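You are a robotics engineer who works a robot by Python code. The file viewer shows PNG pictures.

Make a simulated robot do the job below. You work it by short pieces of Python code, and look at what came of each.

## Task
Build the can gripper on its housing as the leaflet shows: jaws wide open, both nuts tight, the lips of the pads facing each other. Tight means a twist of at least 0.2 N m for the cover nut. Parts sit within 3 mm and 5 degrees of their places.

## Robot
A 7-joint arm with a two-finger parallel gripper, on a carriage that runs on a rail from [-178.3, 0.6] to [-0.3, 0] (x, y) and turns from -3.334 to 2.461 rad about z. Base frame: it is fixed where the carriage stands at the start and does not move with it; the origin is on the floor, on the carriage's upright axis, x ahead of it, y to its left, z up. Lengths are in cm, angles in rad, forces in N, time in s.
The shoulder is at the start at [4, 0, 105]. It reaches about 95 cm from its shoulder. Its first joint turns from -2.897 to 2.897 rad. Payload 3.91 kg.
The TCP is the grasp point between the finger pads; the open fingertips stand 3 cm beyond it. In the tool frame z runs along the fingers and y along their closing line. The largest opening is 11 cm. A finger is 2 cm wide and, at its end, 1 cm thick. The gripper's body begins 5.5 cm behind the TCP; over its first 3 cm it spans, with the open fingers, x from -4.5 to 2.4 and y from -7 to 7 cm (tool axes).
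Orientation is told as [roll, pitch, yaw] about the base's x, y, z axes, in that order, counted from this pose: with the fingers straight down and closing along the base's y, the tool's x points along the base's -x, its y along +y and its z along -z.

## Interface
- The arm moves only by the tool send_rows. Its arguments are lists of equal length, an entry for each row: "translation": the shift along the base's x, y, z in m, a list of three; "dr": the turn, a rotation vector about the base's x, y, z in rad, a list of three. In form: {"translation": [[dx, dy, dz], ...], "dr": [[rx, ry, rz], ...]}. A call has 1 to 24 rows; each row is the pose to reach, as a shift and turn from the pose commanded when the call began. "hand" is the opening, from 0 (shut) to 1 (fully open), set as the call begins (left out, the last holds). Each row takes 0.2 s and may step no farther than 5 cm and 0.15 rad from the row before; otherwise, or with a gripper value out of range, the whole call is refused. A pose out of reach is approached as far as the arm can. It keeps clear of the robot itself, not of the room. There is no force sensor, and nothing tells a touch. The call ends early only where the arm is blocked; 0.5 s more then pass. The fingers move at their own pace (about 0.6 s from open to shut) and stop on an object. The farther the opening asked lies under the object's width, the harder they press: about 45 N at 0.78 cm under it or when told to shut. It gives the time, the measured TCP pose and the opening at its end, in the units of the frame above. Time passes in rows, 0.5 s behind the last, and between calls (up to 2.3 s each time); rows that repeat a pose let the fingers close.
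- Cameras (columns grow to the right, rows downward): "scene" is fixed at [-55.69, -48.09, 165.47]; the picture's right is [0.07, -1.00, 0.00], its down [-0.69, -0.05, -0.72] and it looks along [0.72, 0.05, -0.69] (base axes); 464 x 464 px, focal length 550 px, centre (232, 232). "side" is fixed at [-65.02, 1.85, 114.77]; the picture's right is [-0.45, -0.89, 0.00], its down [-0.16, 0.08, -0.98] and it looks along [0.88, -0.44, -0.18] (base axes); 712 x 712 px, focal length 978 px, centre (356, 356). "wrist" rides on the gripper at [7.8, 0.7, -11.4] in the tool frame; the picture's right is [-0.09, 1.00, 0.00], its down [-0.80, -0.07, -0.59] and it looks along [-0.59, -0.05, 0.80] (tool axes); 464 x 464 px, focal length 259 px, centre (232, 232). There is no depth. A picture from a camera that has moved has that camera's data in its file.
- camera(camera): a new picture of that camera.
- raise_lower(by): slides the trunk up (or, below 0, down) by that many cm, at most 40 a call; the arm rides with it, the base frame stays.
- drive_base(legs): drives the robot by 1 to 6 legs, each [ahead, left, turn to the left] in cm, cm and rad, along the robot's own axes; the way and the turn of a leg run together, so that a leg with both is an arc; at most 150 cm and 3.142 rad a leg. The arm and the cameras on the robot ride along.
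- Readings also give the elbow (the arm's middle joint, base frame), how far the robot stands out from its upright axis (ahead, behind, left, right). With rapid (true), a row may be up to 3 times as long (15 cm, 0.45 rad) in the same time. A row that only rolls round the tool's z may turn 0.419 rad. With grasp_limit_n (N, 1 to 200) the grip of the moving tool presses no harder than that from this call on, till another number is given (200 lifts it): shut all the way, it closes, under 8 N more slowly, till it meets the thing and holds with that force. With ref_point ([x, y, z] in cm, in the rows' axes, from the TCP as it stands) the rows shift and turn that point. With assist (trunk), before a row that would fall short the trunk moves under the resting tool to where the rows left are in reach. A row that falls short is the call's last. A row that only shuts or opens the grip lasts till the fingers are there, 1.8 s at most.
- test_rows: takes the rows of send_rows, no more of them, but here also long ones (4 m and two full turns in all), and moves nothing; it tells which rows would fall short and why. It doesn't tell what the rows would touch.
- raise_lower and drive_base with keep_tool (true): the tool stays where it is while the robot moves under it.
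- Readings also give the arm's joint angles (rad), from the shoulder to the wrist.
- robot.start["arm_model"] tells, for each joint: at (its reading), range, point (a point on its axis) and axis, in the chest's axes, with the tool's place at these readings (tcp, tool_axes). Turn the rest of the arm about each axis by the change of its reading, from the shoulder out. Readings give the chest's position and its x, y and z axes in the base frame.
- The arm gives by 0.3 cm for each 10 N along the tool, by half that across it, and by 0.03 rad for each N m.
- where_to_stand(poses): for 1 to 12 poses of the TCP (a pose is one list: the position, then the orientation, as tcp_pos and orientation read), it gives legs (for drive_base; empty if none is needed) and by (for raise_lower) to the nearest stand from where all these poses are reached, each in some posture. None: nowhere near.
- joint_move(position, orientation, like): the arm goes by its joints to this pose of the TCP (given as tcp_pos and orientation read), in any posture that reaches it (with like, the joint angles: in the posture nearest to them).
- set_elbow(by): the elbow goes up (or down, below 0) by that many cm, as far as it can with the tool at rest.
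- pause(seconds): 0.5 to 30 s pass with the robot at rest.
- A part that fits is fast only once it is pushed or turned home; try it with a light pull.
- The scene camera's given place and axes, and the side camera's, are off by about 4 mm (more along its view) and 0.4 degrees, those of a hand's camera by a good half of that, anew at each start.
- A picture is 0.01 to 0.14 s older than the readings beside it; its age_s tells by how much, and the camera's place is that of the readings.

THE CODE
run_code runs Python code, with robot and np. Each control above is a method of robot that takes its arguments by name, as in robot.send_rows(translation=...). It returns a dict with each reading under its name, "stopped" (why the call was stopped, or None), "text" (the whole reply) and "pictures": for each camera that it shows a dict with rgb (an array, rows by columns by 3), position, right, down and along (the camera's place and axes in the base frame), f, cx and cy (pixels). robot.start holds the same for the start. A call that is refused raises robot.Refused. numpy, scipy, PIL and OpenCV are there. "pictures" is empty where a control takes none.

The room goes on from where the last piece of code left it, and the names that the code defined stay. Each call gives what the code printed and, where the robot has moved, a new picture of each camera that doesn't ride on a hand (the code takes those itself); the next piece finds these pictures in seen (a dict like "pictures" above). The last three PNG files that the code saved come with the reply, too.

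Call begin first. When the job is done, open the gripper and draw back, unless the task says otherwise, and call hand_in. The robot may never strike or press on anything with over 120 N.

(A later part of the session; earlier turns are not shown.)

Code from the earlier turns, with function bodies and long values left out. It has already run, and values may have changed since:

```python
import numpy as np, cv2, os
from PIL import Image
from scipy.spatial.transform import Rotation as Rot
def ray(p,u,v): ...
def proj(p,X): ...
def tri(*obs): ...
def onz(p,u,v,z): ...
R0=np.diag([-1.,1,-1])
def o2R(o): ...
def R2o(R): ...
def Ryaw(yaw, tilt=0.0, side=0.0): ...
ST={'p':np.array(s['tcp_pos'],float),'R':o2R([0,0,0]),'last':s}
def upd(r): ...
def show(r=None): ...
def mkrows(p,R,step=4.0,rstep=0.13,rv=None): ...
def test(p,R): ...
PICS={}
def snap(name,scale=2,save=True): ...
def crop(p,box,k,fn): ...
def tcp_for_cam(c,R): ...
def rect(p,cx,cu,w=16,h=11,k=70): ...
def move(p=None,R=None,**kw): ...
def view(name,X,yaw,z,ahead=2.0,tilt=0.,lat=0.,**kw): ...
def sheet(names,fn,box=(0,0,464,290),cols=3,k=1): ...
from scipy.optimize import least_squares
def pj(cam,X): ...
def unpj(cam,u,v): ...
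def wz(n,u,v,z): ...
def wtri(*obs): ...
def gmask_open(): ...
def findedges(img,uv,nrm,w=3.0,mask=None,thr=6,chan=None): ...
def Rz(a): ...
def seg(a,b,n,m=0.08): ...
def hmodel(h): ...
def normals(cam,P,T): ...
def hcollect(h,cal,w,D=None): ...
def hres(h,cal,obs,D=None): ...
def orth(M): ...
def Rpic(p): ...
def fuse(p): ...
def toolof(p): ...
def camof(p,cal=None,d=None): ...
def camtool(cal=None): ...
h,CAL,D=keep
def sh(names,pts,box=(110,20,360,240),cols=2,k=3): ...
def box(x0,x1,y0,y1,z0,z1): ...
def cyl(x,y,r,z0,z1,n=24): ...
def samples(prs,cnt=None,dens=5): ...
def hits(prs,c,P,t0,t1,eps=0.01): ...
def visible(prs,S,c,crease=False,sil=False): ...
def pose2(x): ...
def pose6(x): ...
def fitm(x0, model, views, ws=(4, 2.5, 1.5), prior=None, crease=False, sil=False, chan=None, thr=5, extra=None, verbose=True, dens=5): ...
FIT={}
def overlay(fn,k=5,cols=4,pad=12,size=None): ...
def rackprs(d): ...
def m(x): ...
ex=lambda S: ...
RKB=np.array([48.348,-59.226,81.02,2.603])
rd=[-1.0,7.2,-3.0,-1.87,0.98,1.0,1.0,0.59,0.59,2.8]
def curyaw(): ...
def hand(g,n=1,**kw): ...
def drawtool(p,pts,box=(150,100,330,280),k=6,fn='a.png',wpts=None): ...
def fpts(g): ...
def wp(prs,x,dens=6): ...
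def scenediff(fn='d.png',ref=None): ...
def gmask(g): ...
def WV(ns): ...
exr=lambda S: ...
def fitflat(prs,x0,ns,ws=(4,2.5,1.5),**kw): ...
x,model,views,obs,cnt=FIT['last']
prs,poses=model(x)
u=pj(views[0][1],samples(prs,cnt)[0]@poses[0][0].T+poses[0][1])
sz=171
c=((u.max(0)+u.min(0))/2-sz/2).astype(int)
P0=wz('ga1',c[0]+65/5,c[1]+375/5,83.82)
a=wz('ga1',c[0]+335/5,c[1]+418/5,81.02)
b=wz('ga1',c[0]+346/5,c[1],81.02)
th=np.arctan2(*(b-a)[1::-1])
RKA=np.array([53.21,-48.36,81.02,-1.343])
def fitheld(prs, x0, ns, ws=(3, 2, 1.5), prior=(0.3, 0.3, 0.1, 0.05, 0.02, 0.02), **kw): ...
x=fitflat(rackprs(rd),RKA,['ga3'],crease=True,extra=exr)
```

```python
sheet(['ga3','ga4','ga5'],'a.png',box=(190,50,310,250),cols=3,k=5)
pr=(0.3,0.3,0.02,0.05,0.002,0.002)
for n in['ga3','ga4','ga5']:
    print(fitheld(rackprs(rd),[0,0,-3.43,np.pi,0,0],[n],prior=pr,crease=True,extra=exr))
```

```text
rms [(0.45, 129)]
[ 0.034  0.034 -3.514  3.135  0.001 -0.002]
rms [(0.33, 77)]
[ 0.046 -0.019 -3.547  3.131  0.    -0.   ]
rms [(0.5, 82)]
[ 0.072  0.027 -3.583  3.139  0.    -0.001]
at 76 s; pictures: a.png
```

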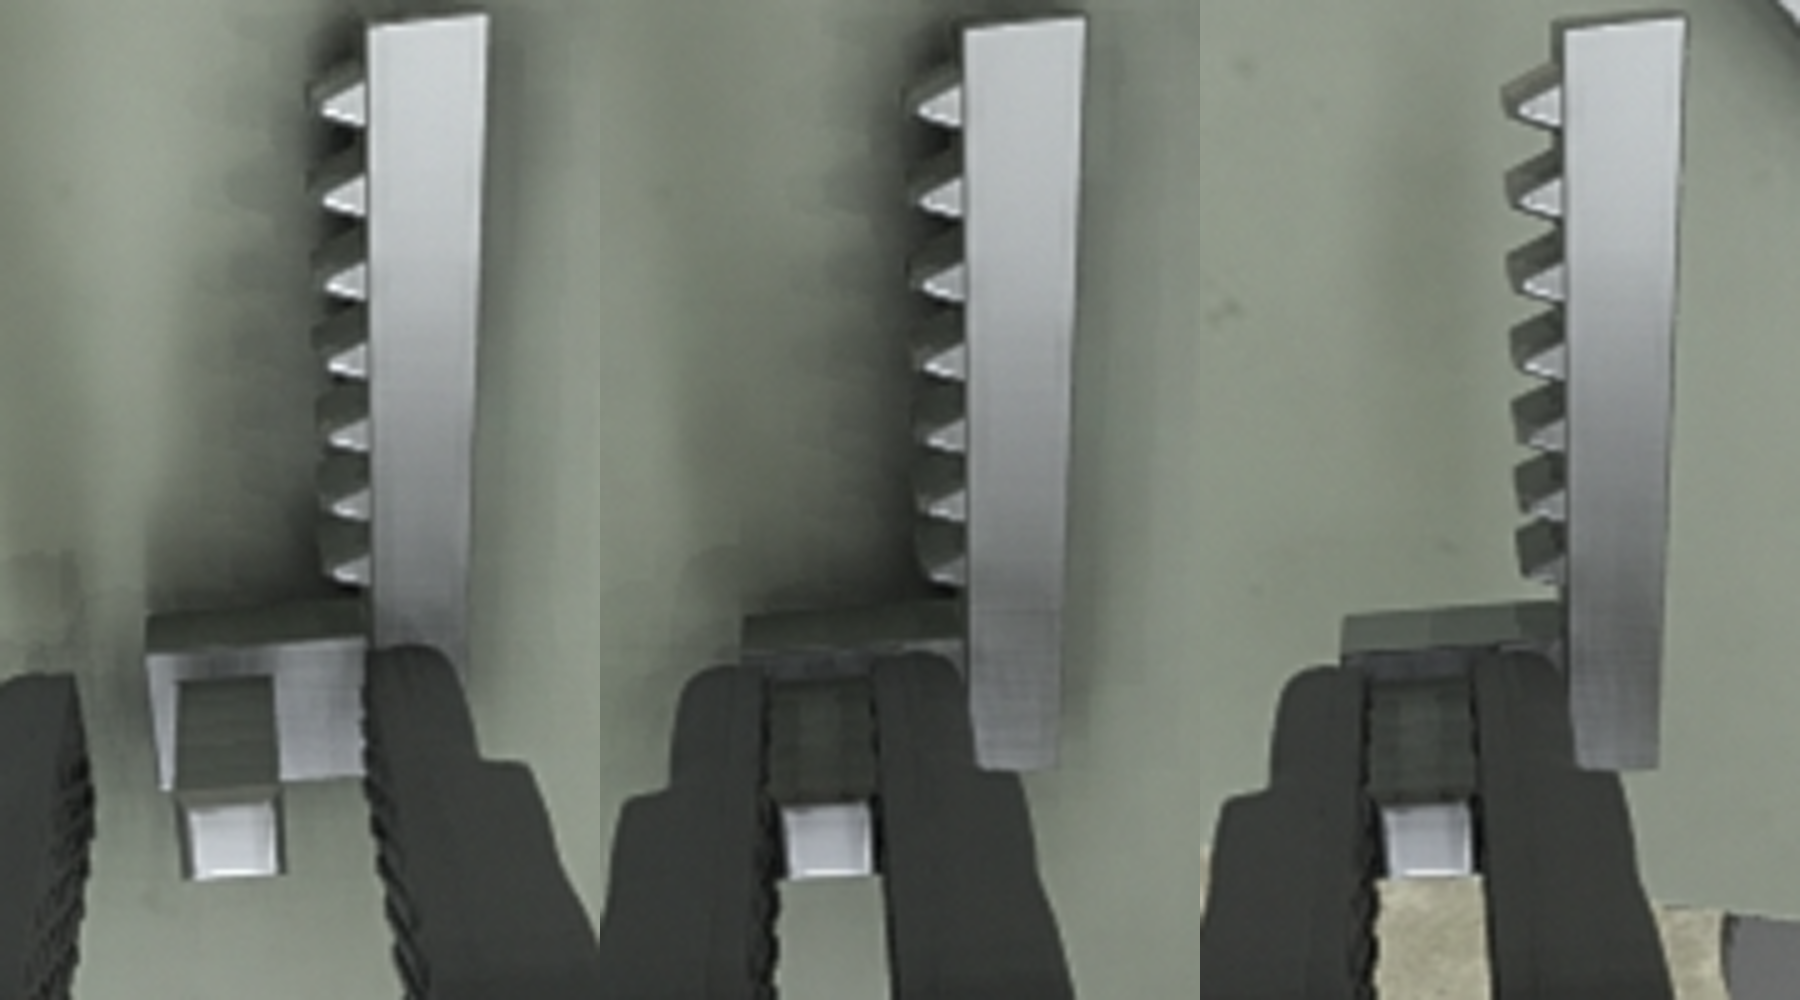

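```python
HC=np.array(h[:3]);HT=h[3];HR=Rz(HT)
def H2W(x,y,z=0): return HC+HR@np.array([x,y,z],float)
def W2H(P): return HR.T@(np.array(P)-HC)
def prmask(prs,cam,R,t,grow=3):
    m=np.zeros((464,464),np.uint8)
    for V,z0,z1,_ in prs:
        P=np.vstack([np.c_[V,np.full(len(V),z)] for z in(z0,z1)])@R.T+t
        cv2.fillConvexPoly(m,cv2.convexHull(np.round(pj(cam,P)).astype(np.int32)),1)
    return cv2.dilate(m,np.ones((2*grow+1,2*grow+1),np.uint8))
def heldmask(prs,x,grow=4):
    c,Rc,f,k=camtool();return prmask(prs,(R0@c,R0@Rc,f,k),*pose6(x),grow)
def hfit(n,mask=None,inner=True,verbose=True):
    p=PICS[n];p.pop('d',None);P,T,N,K=hmodel(h);d=np.zeros(6);m=gmask(p['gap'])
    if mask is not None: m=m|mask
    for w in(3,2,1.5):
        cam=camof(p,None,d);uv,nr=normals(cam,P,T);facing=((cam[0]-P)*N).sum(1)
        use=np.where(K==0,facing<-0.2,(facing>1.5)&inner)
        e,ok,g=findedges(p['rgb'],uv,nr,w,m,thr=10);ok&=use
        rs=lambda d:((pj(camof(p,None,d),P[ok])-e[ok])*nr[ok]).sum(1)
        o=least_squares(lambda d:np.r_[rs(d),d[:3]*0.5/0.05,d[3:]*0.5/0.001],d,loss='soft_l1',f_scale=0.5);d=o.x
    p['d']=d;tp,tR=toolof(p);tp=tp+d[:3];tR=Rot.from_rotvec(d[3:]).as_matrix()@tR
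    if verbose: print('hfit n',ok.sum(),'rms %.2f'%np.sqrt(np.mean(rs(d)**2)),'d',d,'tool in H',W2H(tp),'ori',R2o(HR.T@tR),'true-cmd',tp-p['cp'])
    return tp,tR
def heldworld(tp,tR,x):
    R,t=pose6(x);M=tR@R0.T
    return tp+M@t,M@R
def heldH(tp,tR,x):
    P,R=heldworld(tp,tR,x);return np.r_[W2H(P),Rot.from_matrix(HR.T@R).as_euler('xyz')]
def tool_for(P,yaw,x):
    R,t=pose6(x);M=Rz(yaw)@R.T
    return np.array(P)-M@t,M@R0
HA=np.array([0.045,0.0,-3.45,3.134,0,0])
rmask=rackprs(rd)+[box(1,7.2,-1.9,-1.25,-1,0)]
move([50,-48.3,94.5])
tp,tR=tool_for(H2W(4.35,-0.25,3.0),HT+np.pi,HA);print(tp,R2o(tR))
move([tp[0],tp[1],94.5],tR)
move(tp,tR,step=1.5,hold=1)
snap('pa0',save=False)
T_=hfit('pa0',heldmask(rmask,HA));print(heldH(*T_,HA))
print(fitheld(rackprs(rd),HA,['pa0'],prior=pr,crease=True,extra=exr))
crop(PICS['pa0'],(100,0,380,260),4,'a.png')
```

```text
t 76.5 pos [50.05, -48.19, 94.4] ori [-0.002, 0.0, 1.799] gap 1.15 q [1.166, 1.016, 0.759, 1.077, -0.656, 1.274, -2.281] stop None | cmd [ 50.  -48.3  94.5] [0.    0.    1.799]
[ 26.517 -55.092  91.743] [0.    0.    0.003]
t 79.6 pos [26.4, -55.15, 94.43] ori [-0.002, -0.002, -0.001] gap 1.15 q [1.445, 0.735, 0.403, 1.454, -0.314, 1.012, -0.969] stop None | cmd [ 26.517 -55.092  94.5  ] [0.    0.    0.003]
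t 80.4 pos [26.37, -55.22, 91.58] ori [-0.003, -0.001, 0.002] gap 1.15 q [1.436, 0.771, 0.387, 1.471, -0.326, 0.96, -0.962] stop None | cmd [ 26.517 -55.092  91.743] [0.    0.    0.003]
hfit n 65 rms 0.24 d [ 0.009  0.001  0.01   0.    -0.     0.001] tool in H [ 4.288 -0.298  6.386] ori [-0.002 -0.001  0.008] true-cmd [-0.018 -0.047 -0.064]
[ 4.336 -0.304  2.936  0.002  0.001 -3.141]
rms [(0.61, 80)]
[ 0.009  0.007 -3.449  3.133 -0.     0.001]
at 80 s; pictures: scene, side, a.png
```

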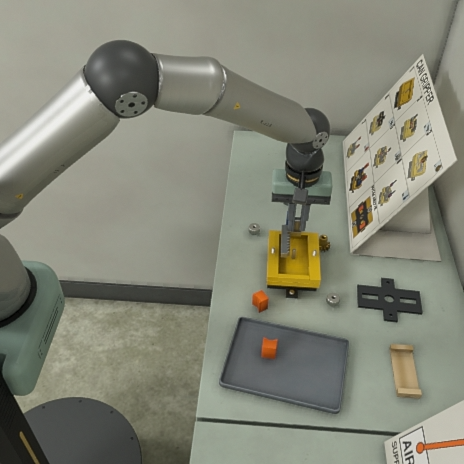

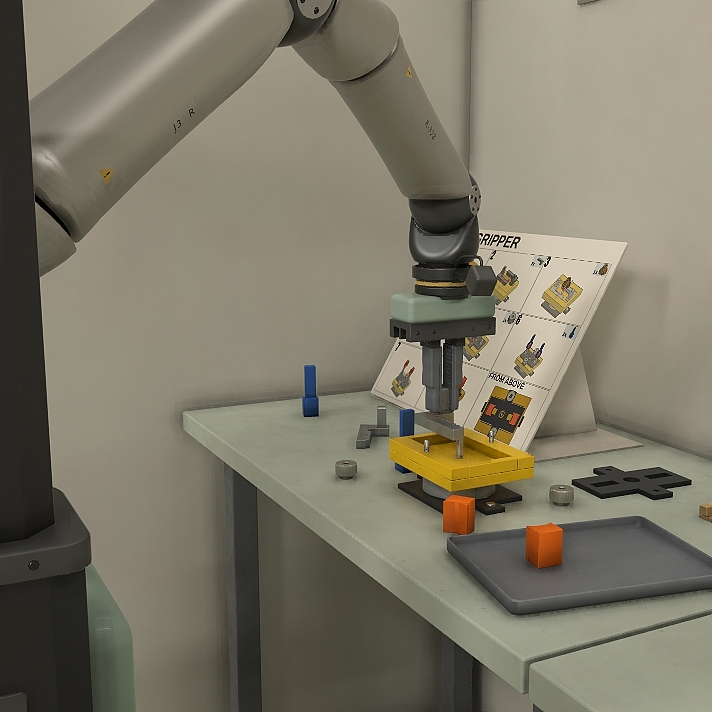

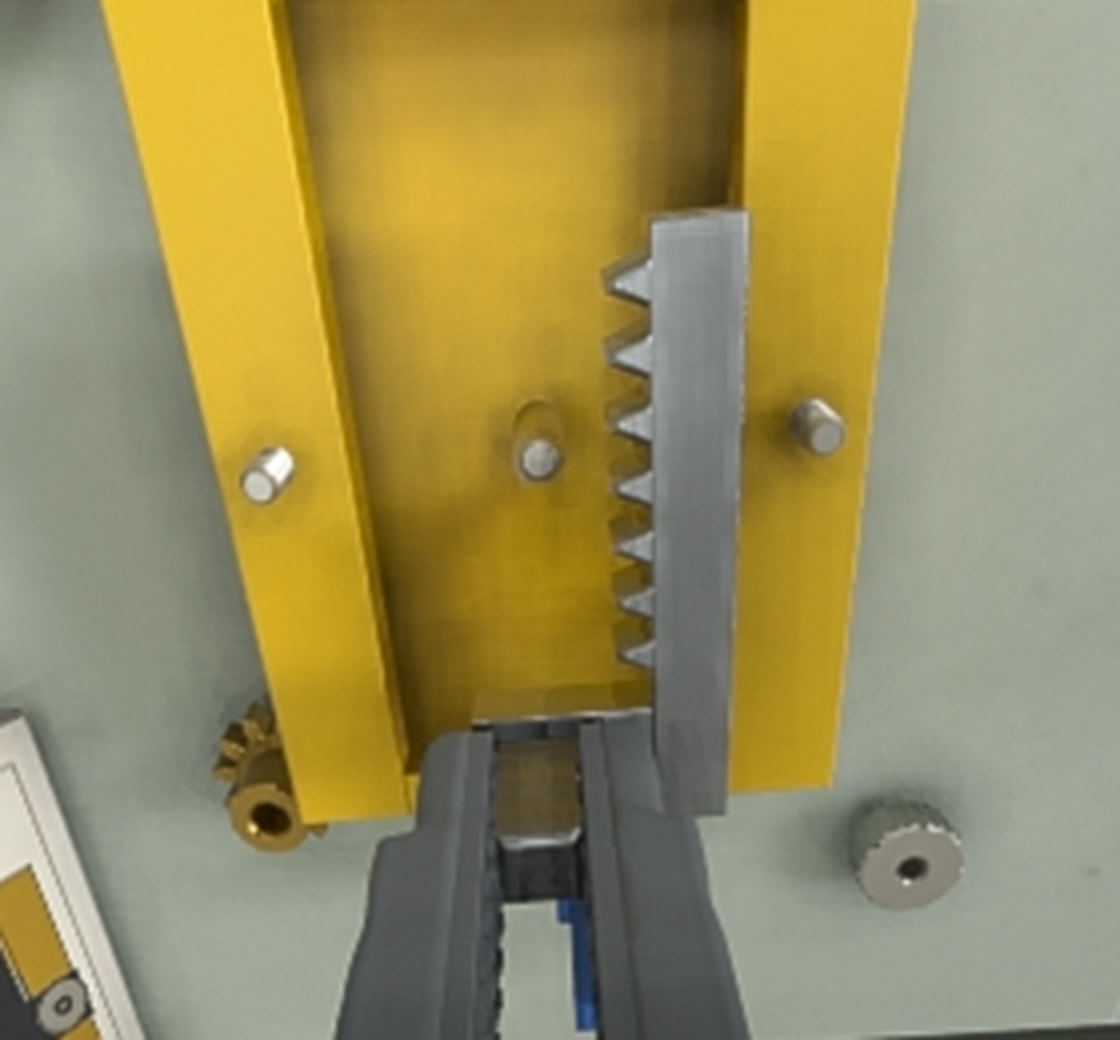

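```python
def rel(dx=0,dy=0,dz=0,dyaw=0,step=0.7,hold=1,**kw):
    return move(ST['p']+np.array([dx,dy,dz]),Rz(dyaw)@ST['R'],step=step,hold=hold,**kw)
rel(dz=-2.7)
snap('pa1',save=False)
T_=hfit('pa1',heldmask(rmask,HA));print(heldH(*T_,HA))
rel(dx=0.2,dy=0.27,step=0.15)
snap('pa2',save=False)
T_=hfit('pa2',heldmask(rmask,HA));print(heldH(*T_,HA))
sheet(['pa1','pa2'],'a.png',box=(160,20,340,240),cols=2,k=5)
```

```text
t 81.6 pos [26.3, -55.23, 88.96] ori [-0.003, -0.001, 0.002] gap 1.15 q [1.443, 0.815, 0.398, 1.484, -0.363, 0.915, -0.935] stop None | cmd [ 26.517 -55.092  89.043] [0.    0.    0.003]
hfit n 66 rms 0.27 d [ 0.056  0.012 -0.008  0.    -0.001  0.002] tool in H [ 4.324 -0.246  3.715] ori [-0.003 -0.001  0.009] true-cmd [ 0.019  0.004 -0.035]
[ 4.373 -0.255  0.265  0.003  0.001 -3.141]
t 82.5 pos [26.63, -54.85, 88.98] ori [-0.003, -0.001, 0.002] gap 1.15 q [1.44, 0.81, 0.398, 1.494, -0.363, 0.909, -0.932] stop None | cmd [ 26.717 -54.822  89.043] [0.    0.    0.003]
hfit n 63 rms 0.24 d [-0.008  0.029 -0.04  -0.    -0.     0.002] tool in H [4.487 0.047 3.686] ori [-0.002 -0.001  0.009] true-cmd [-0.017  0.027 -0.064]
[ 4.535  0.04   0.236  0.002  0.001 -3.14 ]
at 83 s; pictures: scene, side, a.png
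```

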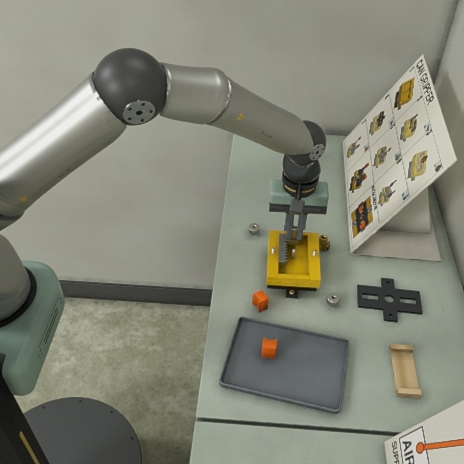

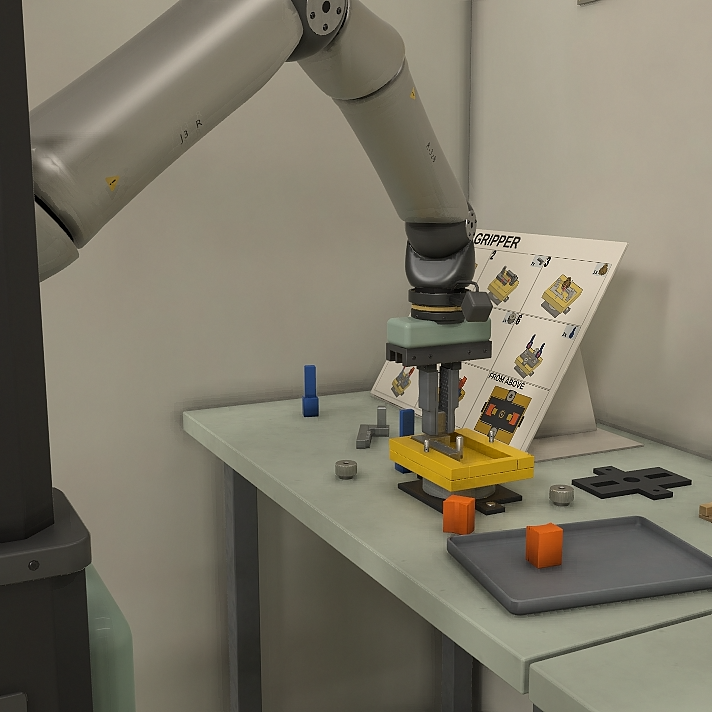

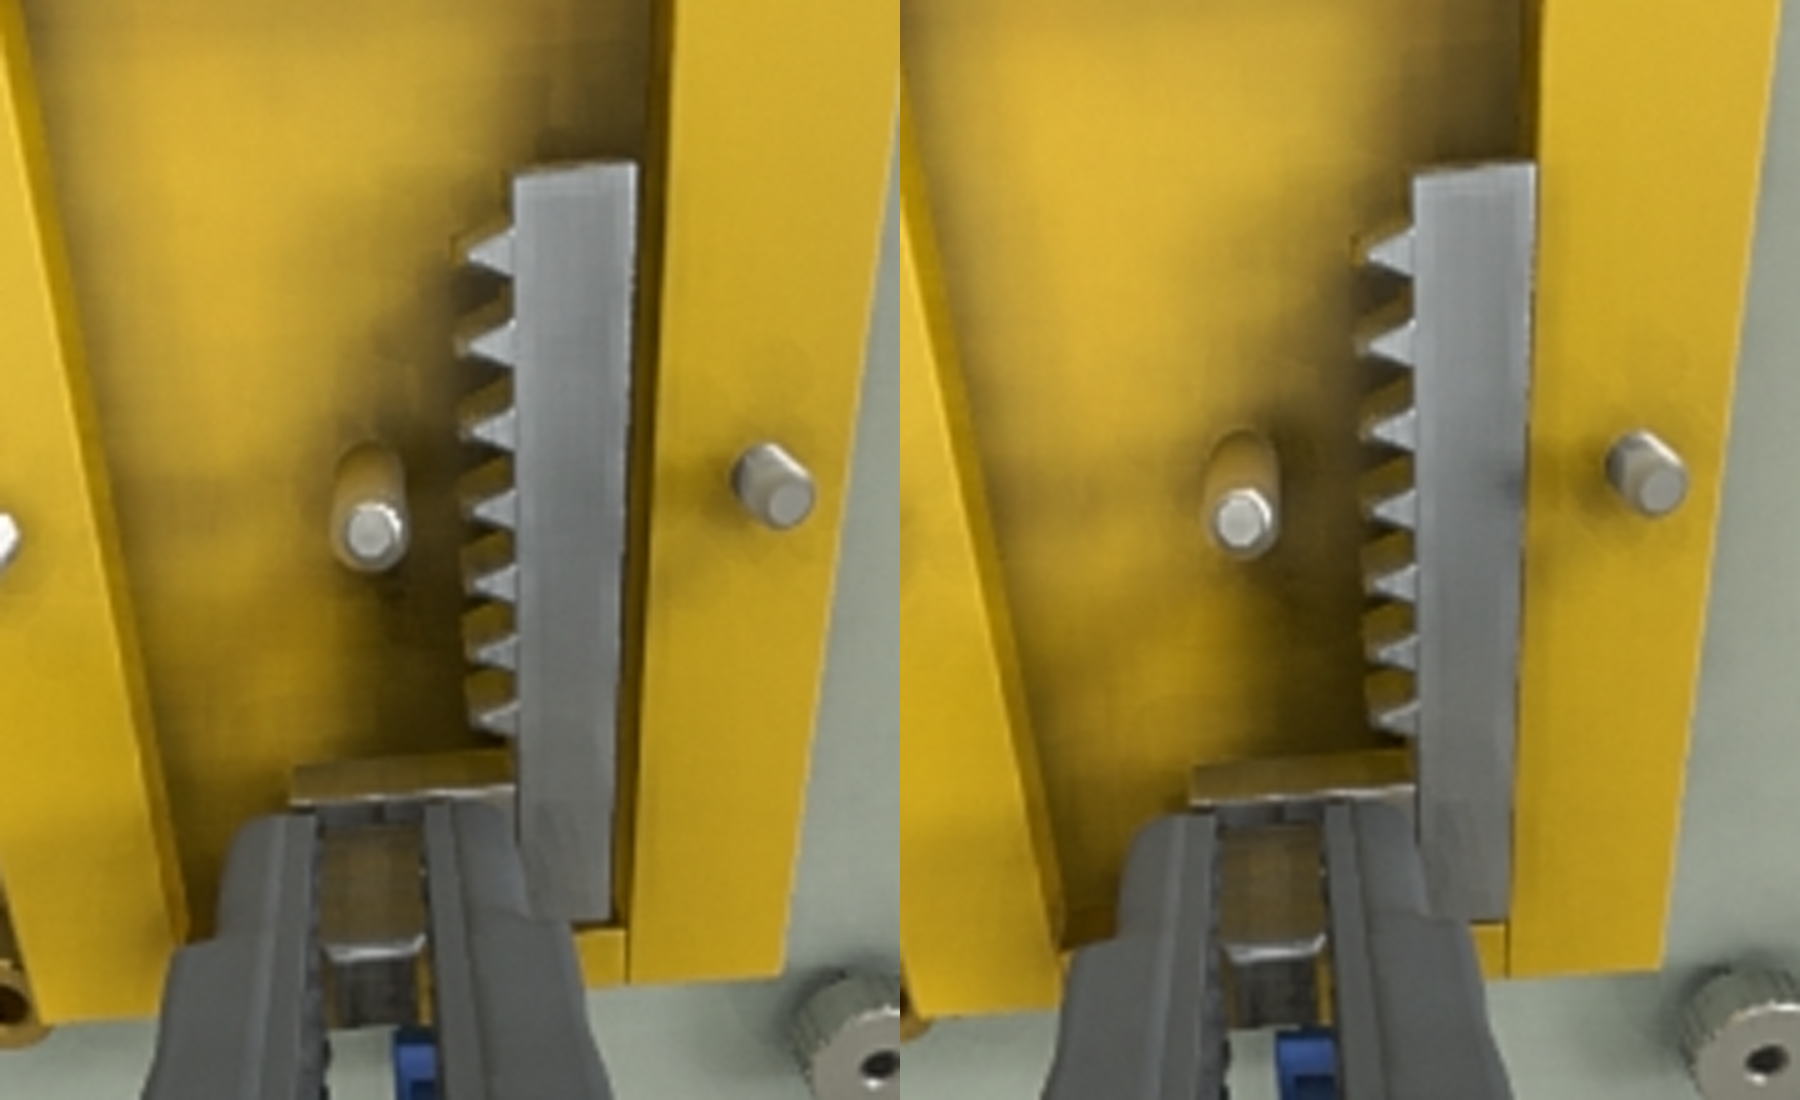

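```python
rel(dx=0.07,dz=-0.2,step=0.15)
for i in range(3):
    snap('pa3',save=False);T_=hfit('pa3',heldmask(rmask,HA));print(heldH(*T_,HA))
    rel(dz=-0.13,step=0.15)
snap('pa3',save=False);T_=hfit('pa3',heldmask(rmask,HA));print(heldH(*T_,HA))
sheet(['pa2','pa3'],'a.png',box=(160,20,340,240),cols=2,k=5)
```

```text
t 83.2 pos [26.71, -54.8, 88.84] ori [-0.003, -0.001, 0.002] gap 1.15 q [1.436, 0.813, 0.396, 1.492, -0.363, 0.908, -0.929] stop None | cmd [ 26.787 -54.822  88.843] [0.    0.    0.003]
hfit n 63 rms 0.22 d [ 0.013  0.038 -0.014  0.    -0.     0.002] tool in H [4.588 0.046 3.524] ori [-0.003 -0.002  0.009] true-cmd [ 0.014  0.025 -0.026]
[ 4.64   0.035  0.074  0.003  0.002 -3.14 ]
t 83.7 pos [26.74, -54.89, 88.69] ori [-0.003, -0.001, 0.002] gap 1.15 q [1.436, 0.815, 0.396, 1.492, -0.365, 0.906, -0.929] stop None | cmd [ 26.787 -54.822  88.713] [0.    0.    0.003]
hfit n 62 rms 0.21 d [ 0.012  0.054 -0.013 -0.    -0.     0.002] tool in H [4.615 0.029 3.414] ori [-0.002 -0.001  0.008] true-cmd [ 0.042  0.008 -0.006]
[ 4.665  0.022 -0.036  0.002  0.001 -3.141]
t 84.2 pos [26.71, -54.9, 88.67] ori [-0.001, 0.001, 0.002] gap 1.15 q [1.435, 0.819, 0.396, 1.489, -0.365, 0.908, -0.929] stop None | cmd [ 26.787 -54.822  88.583] [0.    0.    0.003]
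hfit n 62 rms 0.24 d [ 0.071  0.03  -0.006 -0.    -0.     0.002] tool in H [4.631 0.024 3.337] ori [-0.001  0.     0.009] true-cmd [0.058 0.002 0.047]
[ 4.675  0.021 -0.113  0.001 -0.    -3.141]
t 84.7 pos [26.7, -54.9, 88.67] ori [-0.001, 0.001, 0.002] gap 1.15 q [1.435, 0.819, 0.394, 1.489, -0.365, 0.908, -0.929] stop None | cmd [ 26.787 -54.822  88.453] [0.    0.    0.003]
hfit n 62 rms 0.24 d [ 0.073  0.029  0.057 -0.    -0.     0.002] tool in H [4.631 0.023 3.335] ori [-0.001  0.     0.008] true-cmd [0.057 0.001 0.175]
[ 4.675  0.019 -0.115  0.001 -0.    -3.141]
at 85 s; pictures: scene, side, a.png
```

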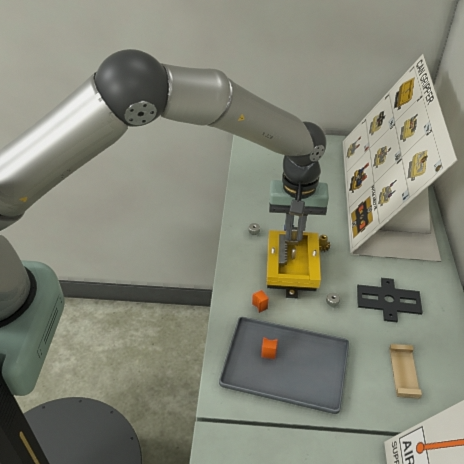

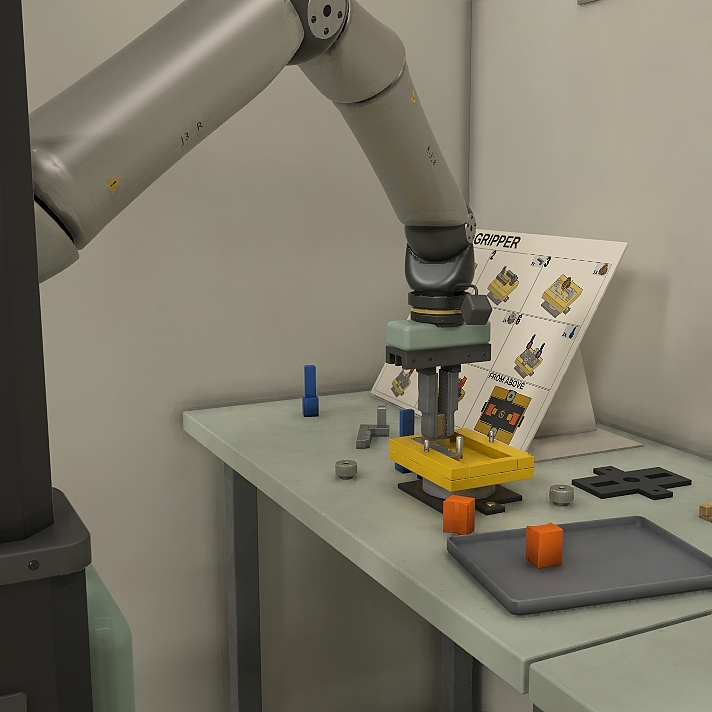

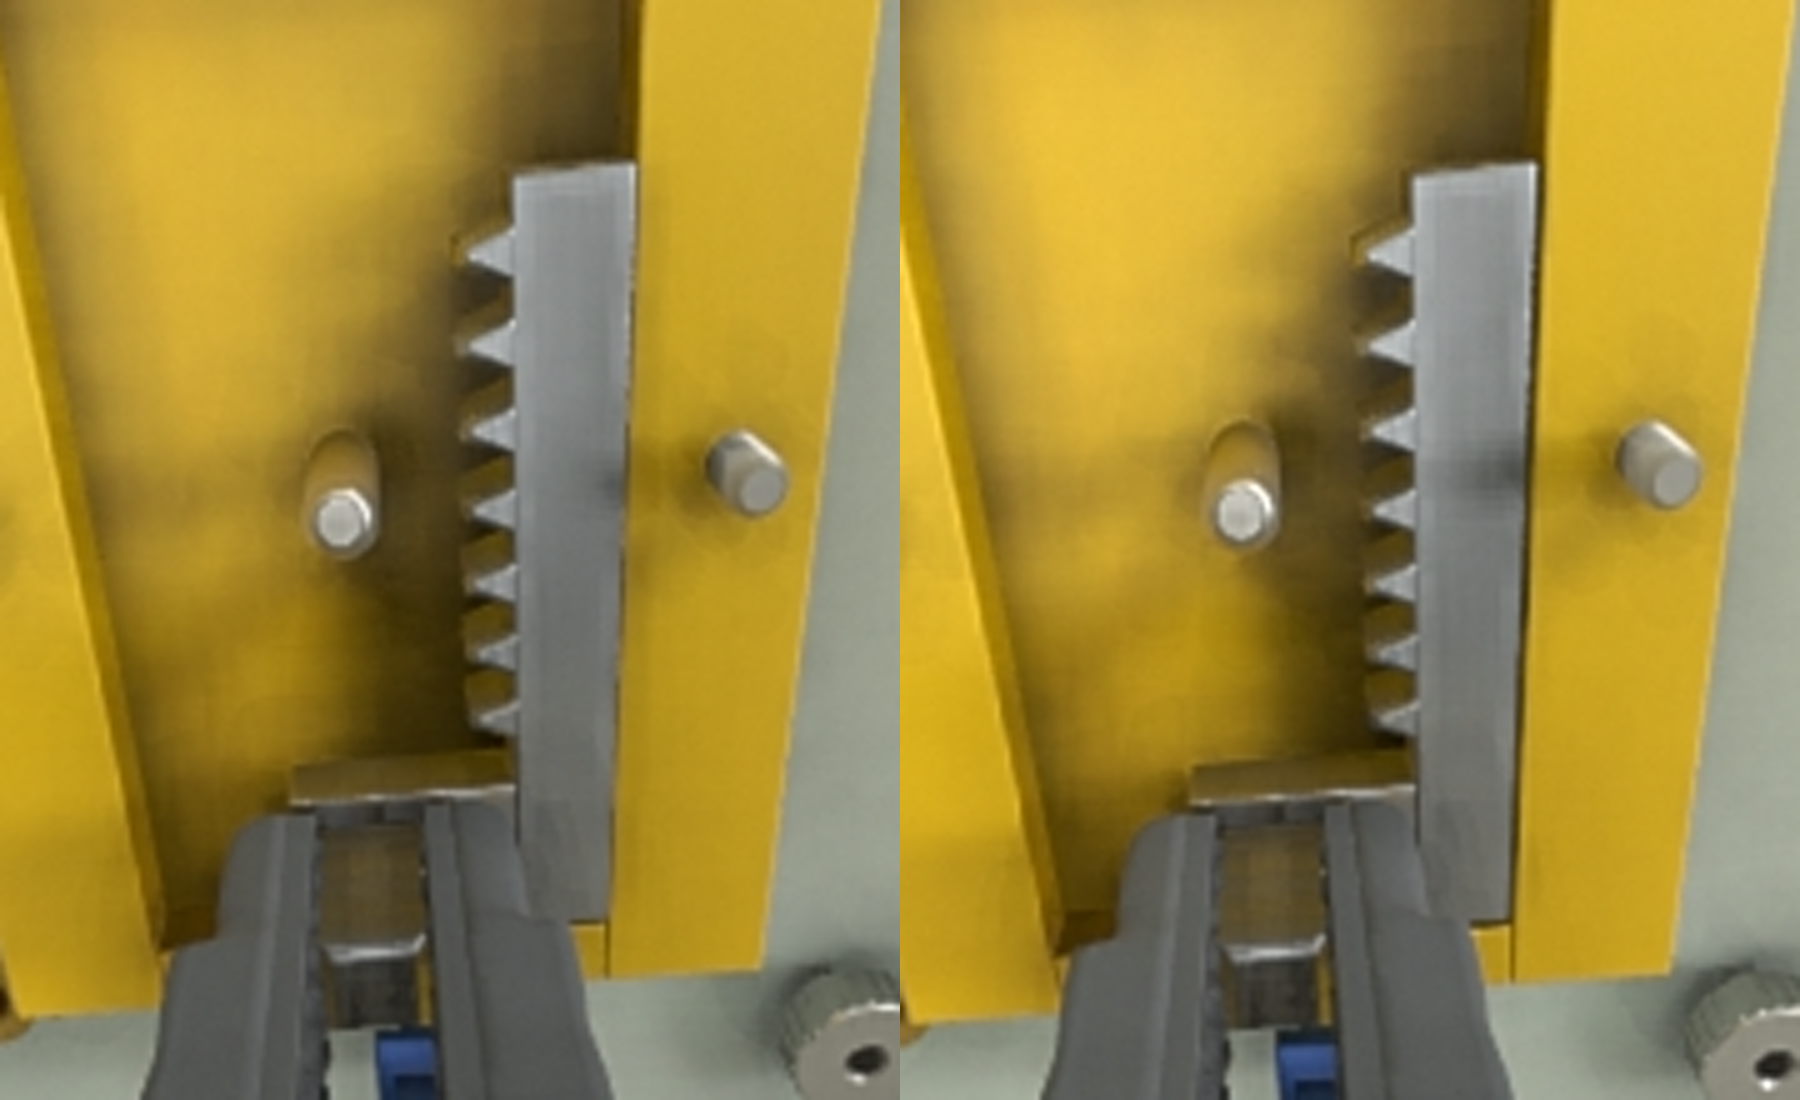

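```python
rel(dz=0.13)
hand(0.25,n=3)
rel(dz=4.5,step=1.5)
hand(1.0,n=3)
view('sa0',H2W(0,0),0,93.5,2.5)
view('sa1',H2W(0,0),-np.pi/2,93.5,2.5)
for n in('sa0','sa1'): hfit(n,inner=False)
def toH(x): return np.r_[W2H(x[:3]),x[3]-HT]
x0=np.r_[H2W(4.6,0,-0.11),HT+np.pi]
for ns in(['sa0'],['sa1'],['sa0','sa1']):
    x=fitflat(rackprs(rd),x0,ns,ws=(2,1.5),crease=True,extra=exr);print(toH(x))
overlay('a.png',k=6)
```

```text
t 85.2 pos [26.71, -54.9, 88.67] ori [-0.003, 0.001, 0.002] gap 1.15 q [1.435, 0.817, 0.394, 1.489, -0.365, 0.908, -0.929] stop None | cmd [ 26.787 -54.822  88.583] [0.    0.    0.003]
t 86.2 pos [26.78, -54.87, 88.46] ori [-0.001, 0.001, 0.002] gap 2.73 q [1.435, 0.819, 0.394, 1.491, -0.365, 0.904, -0.929] stop None | cmd [ 26.787 -54.822  88.583] [0.    0.    0.003]
t 87.2 pos [26.75, -54.9, 93.1] ori [-0.001, -0.001, 0.002] gap 2.73 q [1.445, 0.754, 0.41, 1.468, -0.333, 0.988, -0.951] stop None | cmd [ 26.787 -54.822  93.083] [0.    0.    0.003]
t 88.4 pos [26.76, -54.89, 93.1] ori [-0.001, -0.001, 0.002] gap 10.96 q [1.445, 0.754, 0.41, 1.468, -0.333, 0.988, -0.951] stop None | cmd [ 26.787 -54.822  93.083] [0.    0.    0.003]
t 89.2 pos [24.67, -54.81, 93.48] ori [-0.001, -0.001, 0.002] gap 10.96 q [1.482, 0.73, 0.412, 1.501, -0.325, 0.979, -0.984] stop None | cmd [ 24.713 -54.821  93.5  ] [-0.  0. -0.]
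t 92.2 pos [22.03, -57.25, 93.36] ori [0.001, -0.003, -1.569] gap 10.96 q [1.29, 0.728, 0.038, 1.435, -0.03, 0.979, 0.326] stop None | cmd [ 22.213 -57.321  93.5  ] [ 0.     0.    -1.571]
hfit n 79 rms 0.29 d [ 0.013 -0.016  0.016 -0.    -0.     0.001] tool in H [2.527 0.026 8.237] ori [-0.    -0.001  0.008] true-cmd [0.027 0.014 0.029]
hfit n 60 rms 0.21 d [-0.012  0.058  0.062  0.     0.    -0.001] tool in H [-0.064 -2.429  8.235] ori [ 0.001 -0.003 -1.566] true-cmd [-0.076  0.072  0.028]
rms [(0.66, 149)]
[ 4.661 -0.009 -0.11   3.119]
rms [(0.73, 138)]
[ 4.626 -0.024 -0.11   3.147]
rms [(0.92, 140), (0.56, 149)]
[ 4.624 -0.008 -0.11   3.141]
at 92 s; pictures: scene, side, a.png
```

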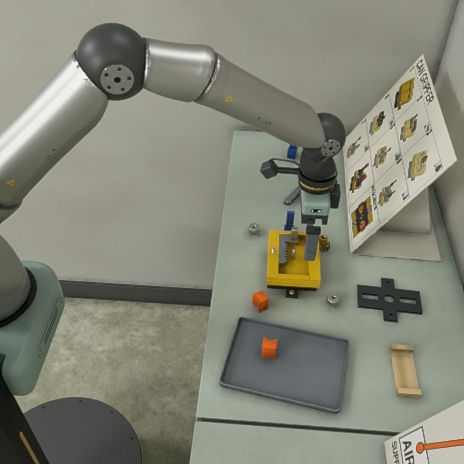

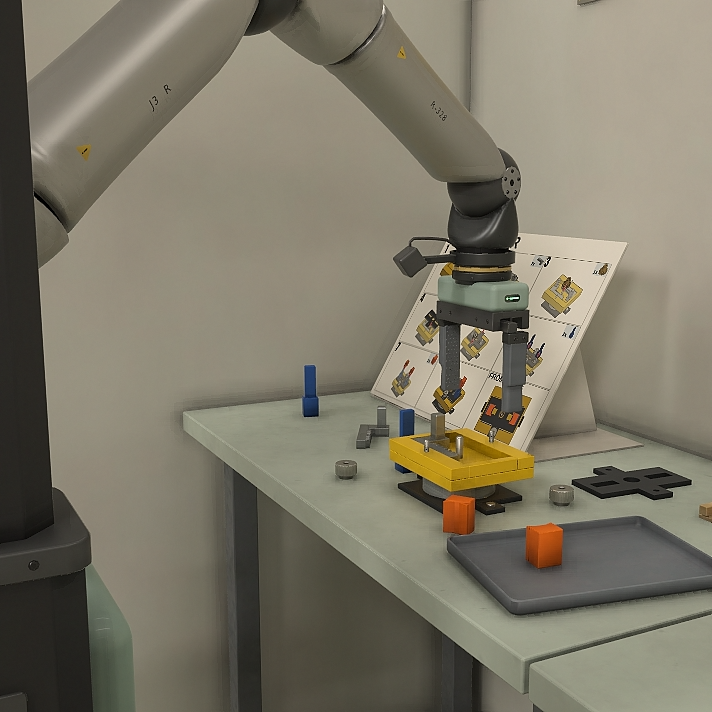

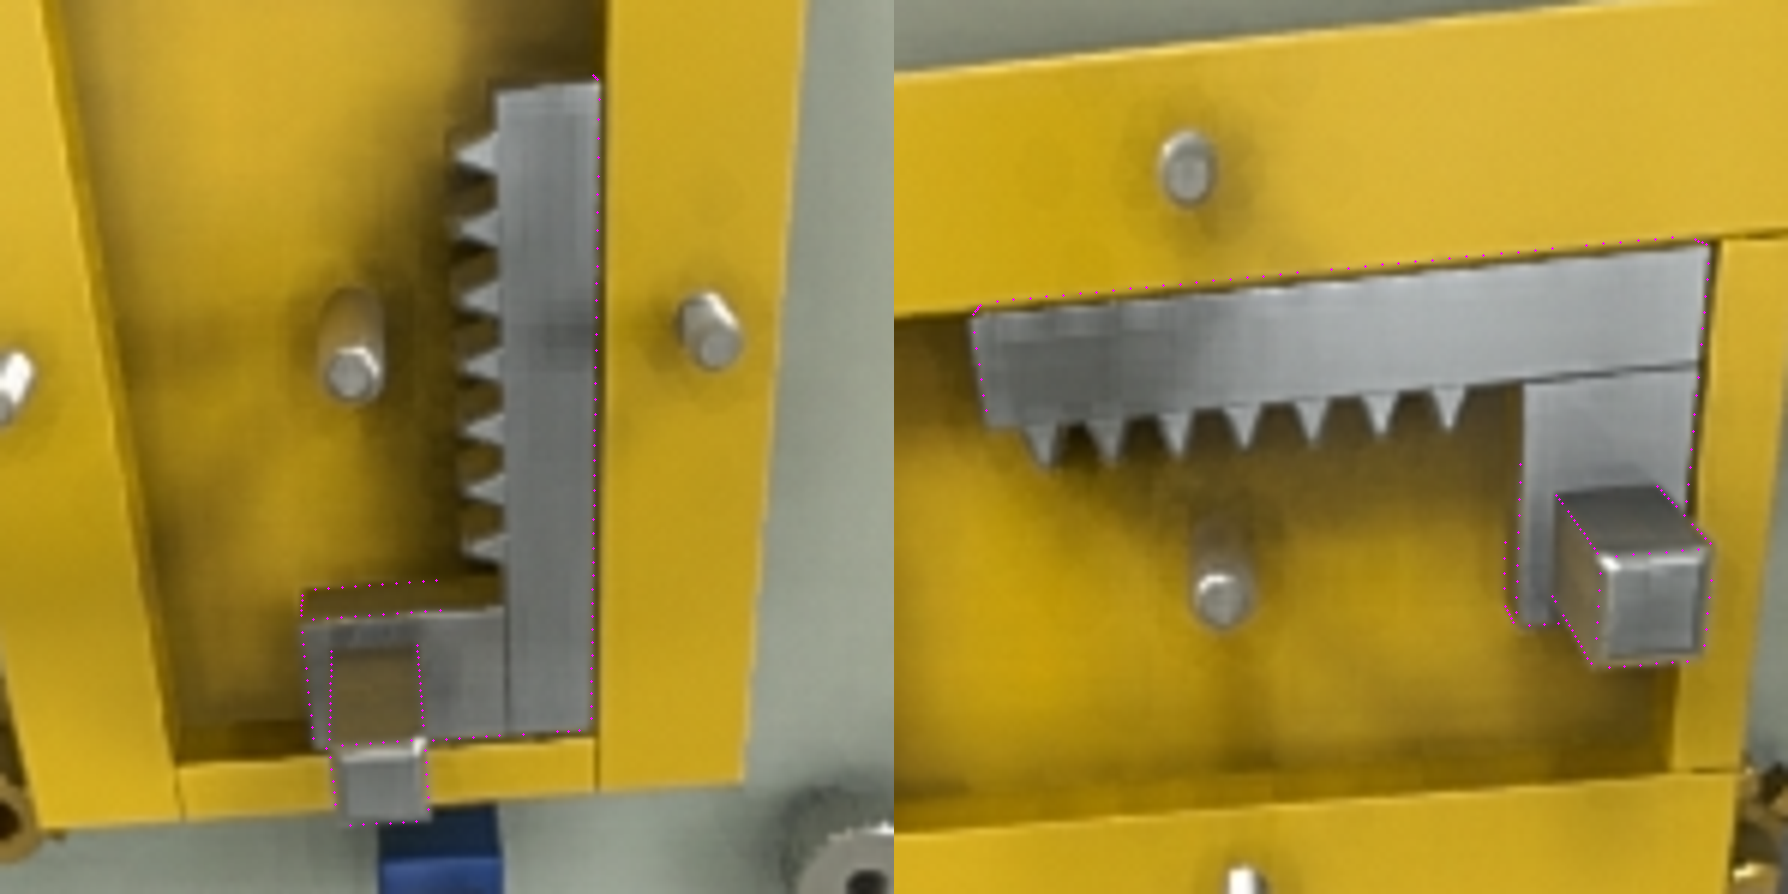

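```python
move([30,-56,96],Ryaw(-1.3),hand=0.3)
move([RKB[0],RKB[1],93],Ryaw(RKB[3]-np.pi))
move([RKB[0],RKB[1],88],hold=2)
snap('gb0',save=False)
x=fitflat(rackprs(rd),RKB,['gb0'],crease=True,extra=exr);print(x,RKB);overlay('a.png',k=5)
```

```text
t 93.8 pos [29.94, -56.15, 96.13] ori [-0.001, 0.0, -1.299] gap 6.72 q [1.196, 0.742, 0.096, 1.333, -0.075, 1.07, 0.211] stop None | cmd [ 30. -56.  96.] [ 0.   0.  -1.3]
t 95.8 pos [48.29, -59.07, 93.07] ori [0.001, 0.002, -0.534] gap 3.32 q [0.953, 1.353, 0.232, 0.218, -0.227, 1.578, -0.368] stop None | cmd [ 48.348 -59.226  93.   ] [ 0.     0.    -0.539]
t 96.7 pos [48.39, -59.23, 88.15] ori [0.001, 0.002, -0.536] gap 3.32 q [0.974, 1.36, 0.269, 0.356, -0.264, 1.44, -0.346] stop None | cmd [ 48.348 -59.226  88.   ] [ 0.     0.    -0.539]
rms [(0.49, 129)]
[ 48.325 -59.214  81.02    2.609] [ 48.348 -59.226  81.02    2.603]
at 97 s; pictures: scene, side, a.png
```

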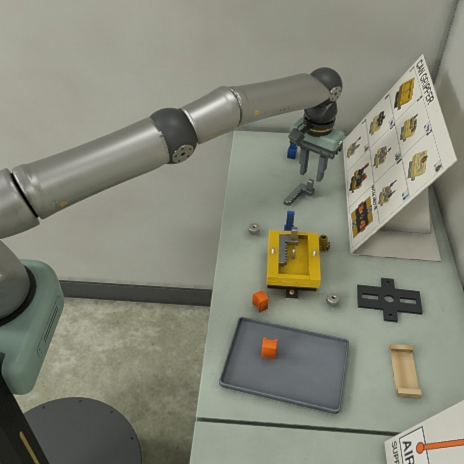

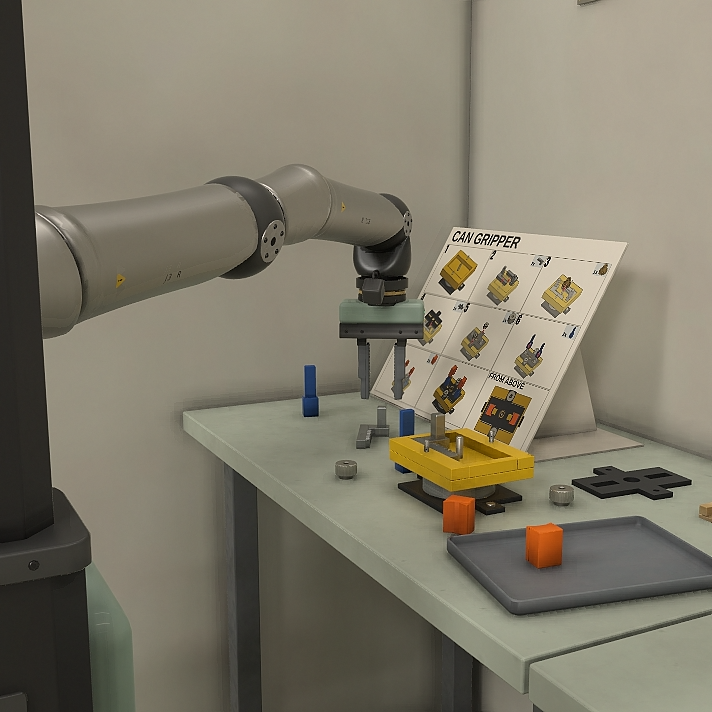

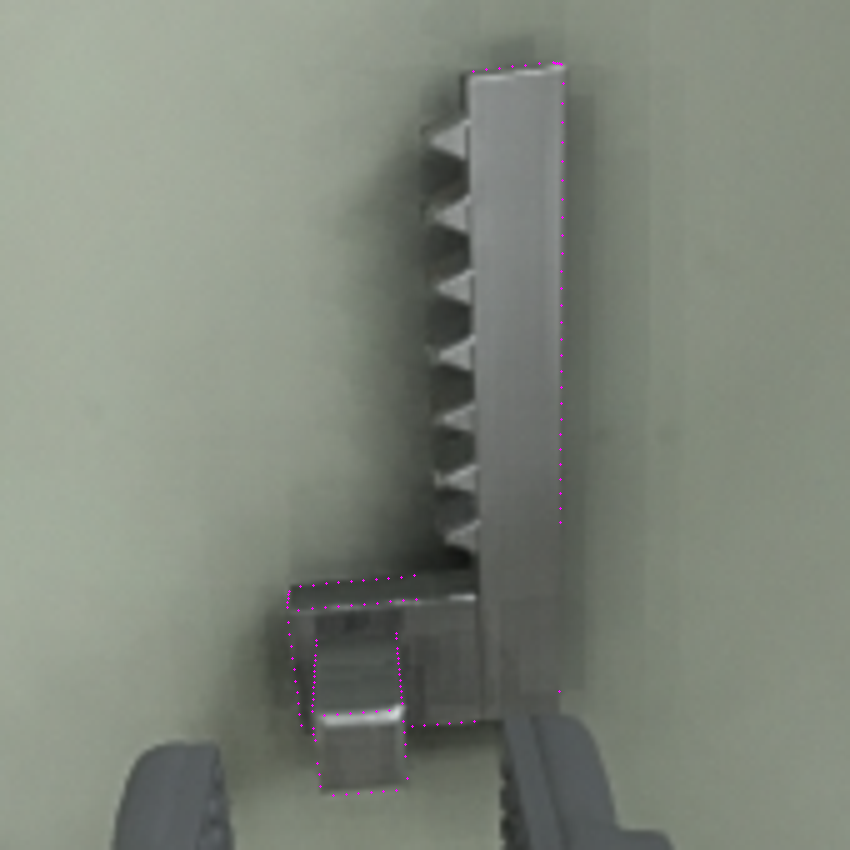

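```python
move([48.33,-59.21,84.45],Ryaw(2.605-np.pi),step=1.5,hold=1)
snap('gb1',save=False)
x=fitflat(rackprs(rd),RKB,['gb1'],crease=True,extra=exr);print(x)
assert np.linalg.norm(x[:2]-ST['p'][:2])<0.2
hand(0,n=6,grasp_limit_n=35)
snap('gb2',save=False)
print(fitheld(rackprs(rd),HA,['gb2'],prior=pr,crease=True,extra=exr))
rel(dz=4,step=2)
move([43,-54,94.5],step=3,hold=1)
snap('gb3',save=False)
print(fitheld(rackprs(rd),HA,['gb3'],prior=pr,crease=True,extra=exr))
sheet(['ga5','gb2','gb3'],'a.png',box=(190,50,310,250),cols=3,k=5)
print(ST['last']['text'])
```

```text
t 98.0 pos [48.34, -59.28, 84.5] ori [0.002, 0.004, -0.536] gap 3.32 q [0.976, 1.405, 0.264, 0.367, -0.262, 1.388, -0.346] stop None | cmd [ 48.33 -59.21  84.45] [ 0.     0.    -0.537]
rms [(0.63, 125)]
[ 48.359 -59.212  81.02    2.607]
t 100.1 pos [48.34, -59.26, 84.52] ori [0.001, 0.004, -0.536] gap 1.16 q [0.974, 1.403, 0.262, 0.367, -0.262, 1.388, -0.344] stop None | cmd [ 48.33 -59.21  84.45] [ 0.     0.    -0.537]
rms [(0.69, 74)]
[ 0.004 -0.006 -3.492  3.143  0.    -0.001]
t 101.2 pos [48.2, -59.17, 88.66] ori [-0.001, 0.001, -0.536] gap 1.16 q [0.977, 1.34, 0.26, 0.384, -0.257, 1.429, -0.344] stop None | cmd [ 48.33 -59.21  88.45] [ 0.     0.    -0.537]
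t 102.4 pos [42.98, -54.08, 94.55] ori [0.001, 0.001, -0.536] gap 1.16 q [1.082, 0.916, 0.271, 1.082, -0.232, 1.171, -0.286] stop None | cmd [ 43.  -54.   94.5] [ 0.     0.    -0.537]
rms [(0.5, 83)]
[ 0.001 -0.009 -3.495  3.133 -0.    -0.001]
time_s: 102.4
tcp_pos: [42.98, -54.08, 94.55]
orientation: [0.001, 0.001, -0.536]
finger_gap: 1.16
joint angles: [1.082, 0.916, 0.271, 1.082, -0.232, 1.171, -0.286]
elbow: [19.9, -28.08, 125.88]
joints allow a turn about the tool's z of: [3.665, -2.967]
trunk travel left (down, up): [-49.5, 9.5]
robot x, y, heading: [0.19, -0.08, -0.001]
stands out: [48.5, 199.4, 22.0, 60.1]
chest position: [0.0, -0.06, 105.39]
chest axes: [[1.0, 0.0, -0.0001], [0.0, 1.0, 0.0002], [0.0001, -0.0002, 1.0]]
at 102 s; pictures: scene, side, a.png
```

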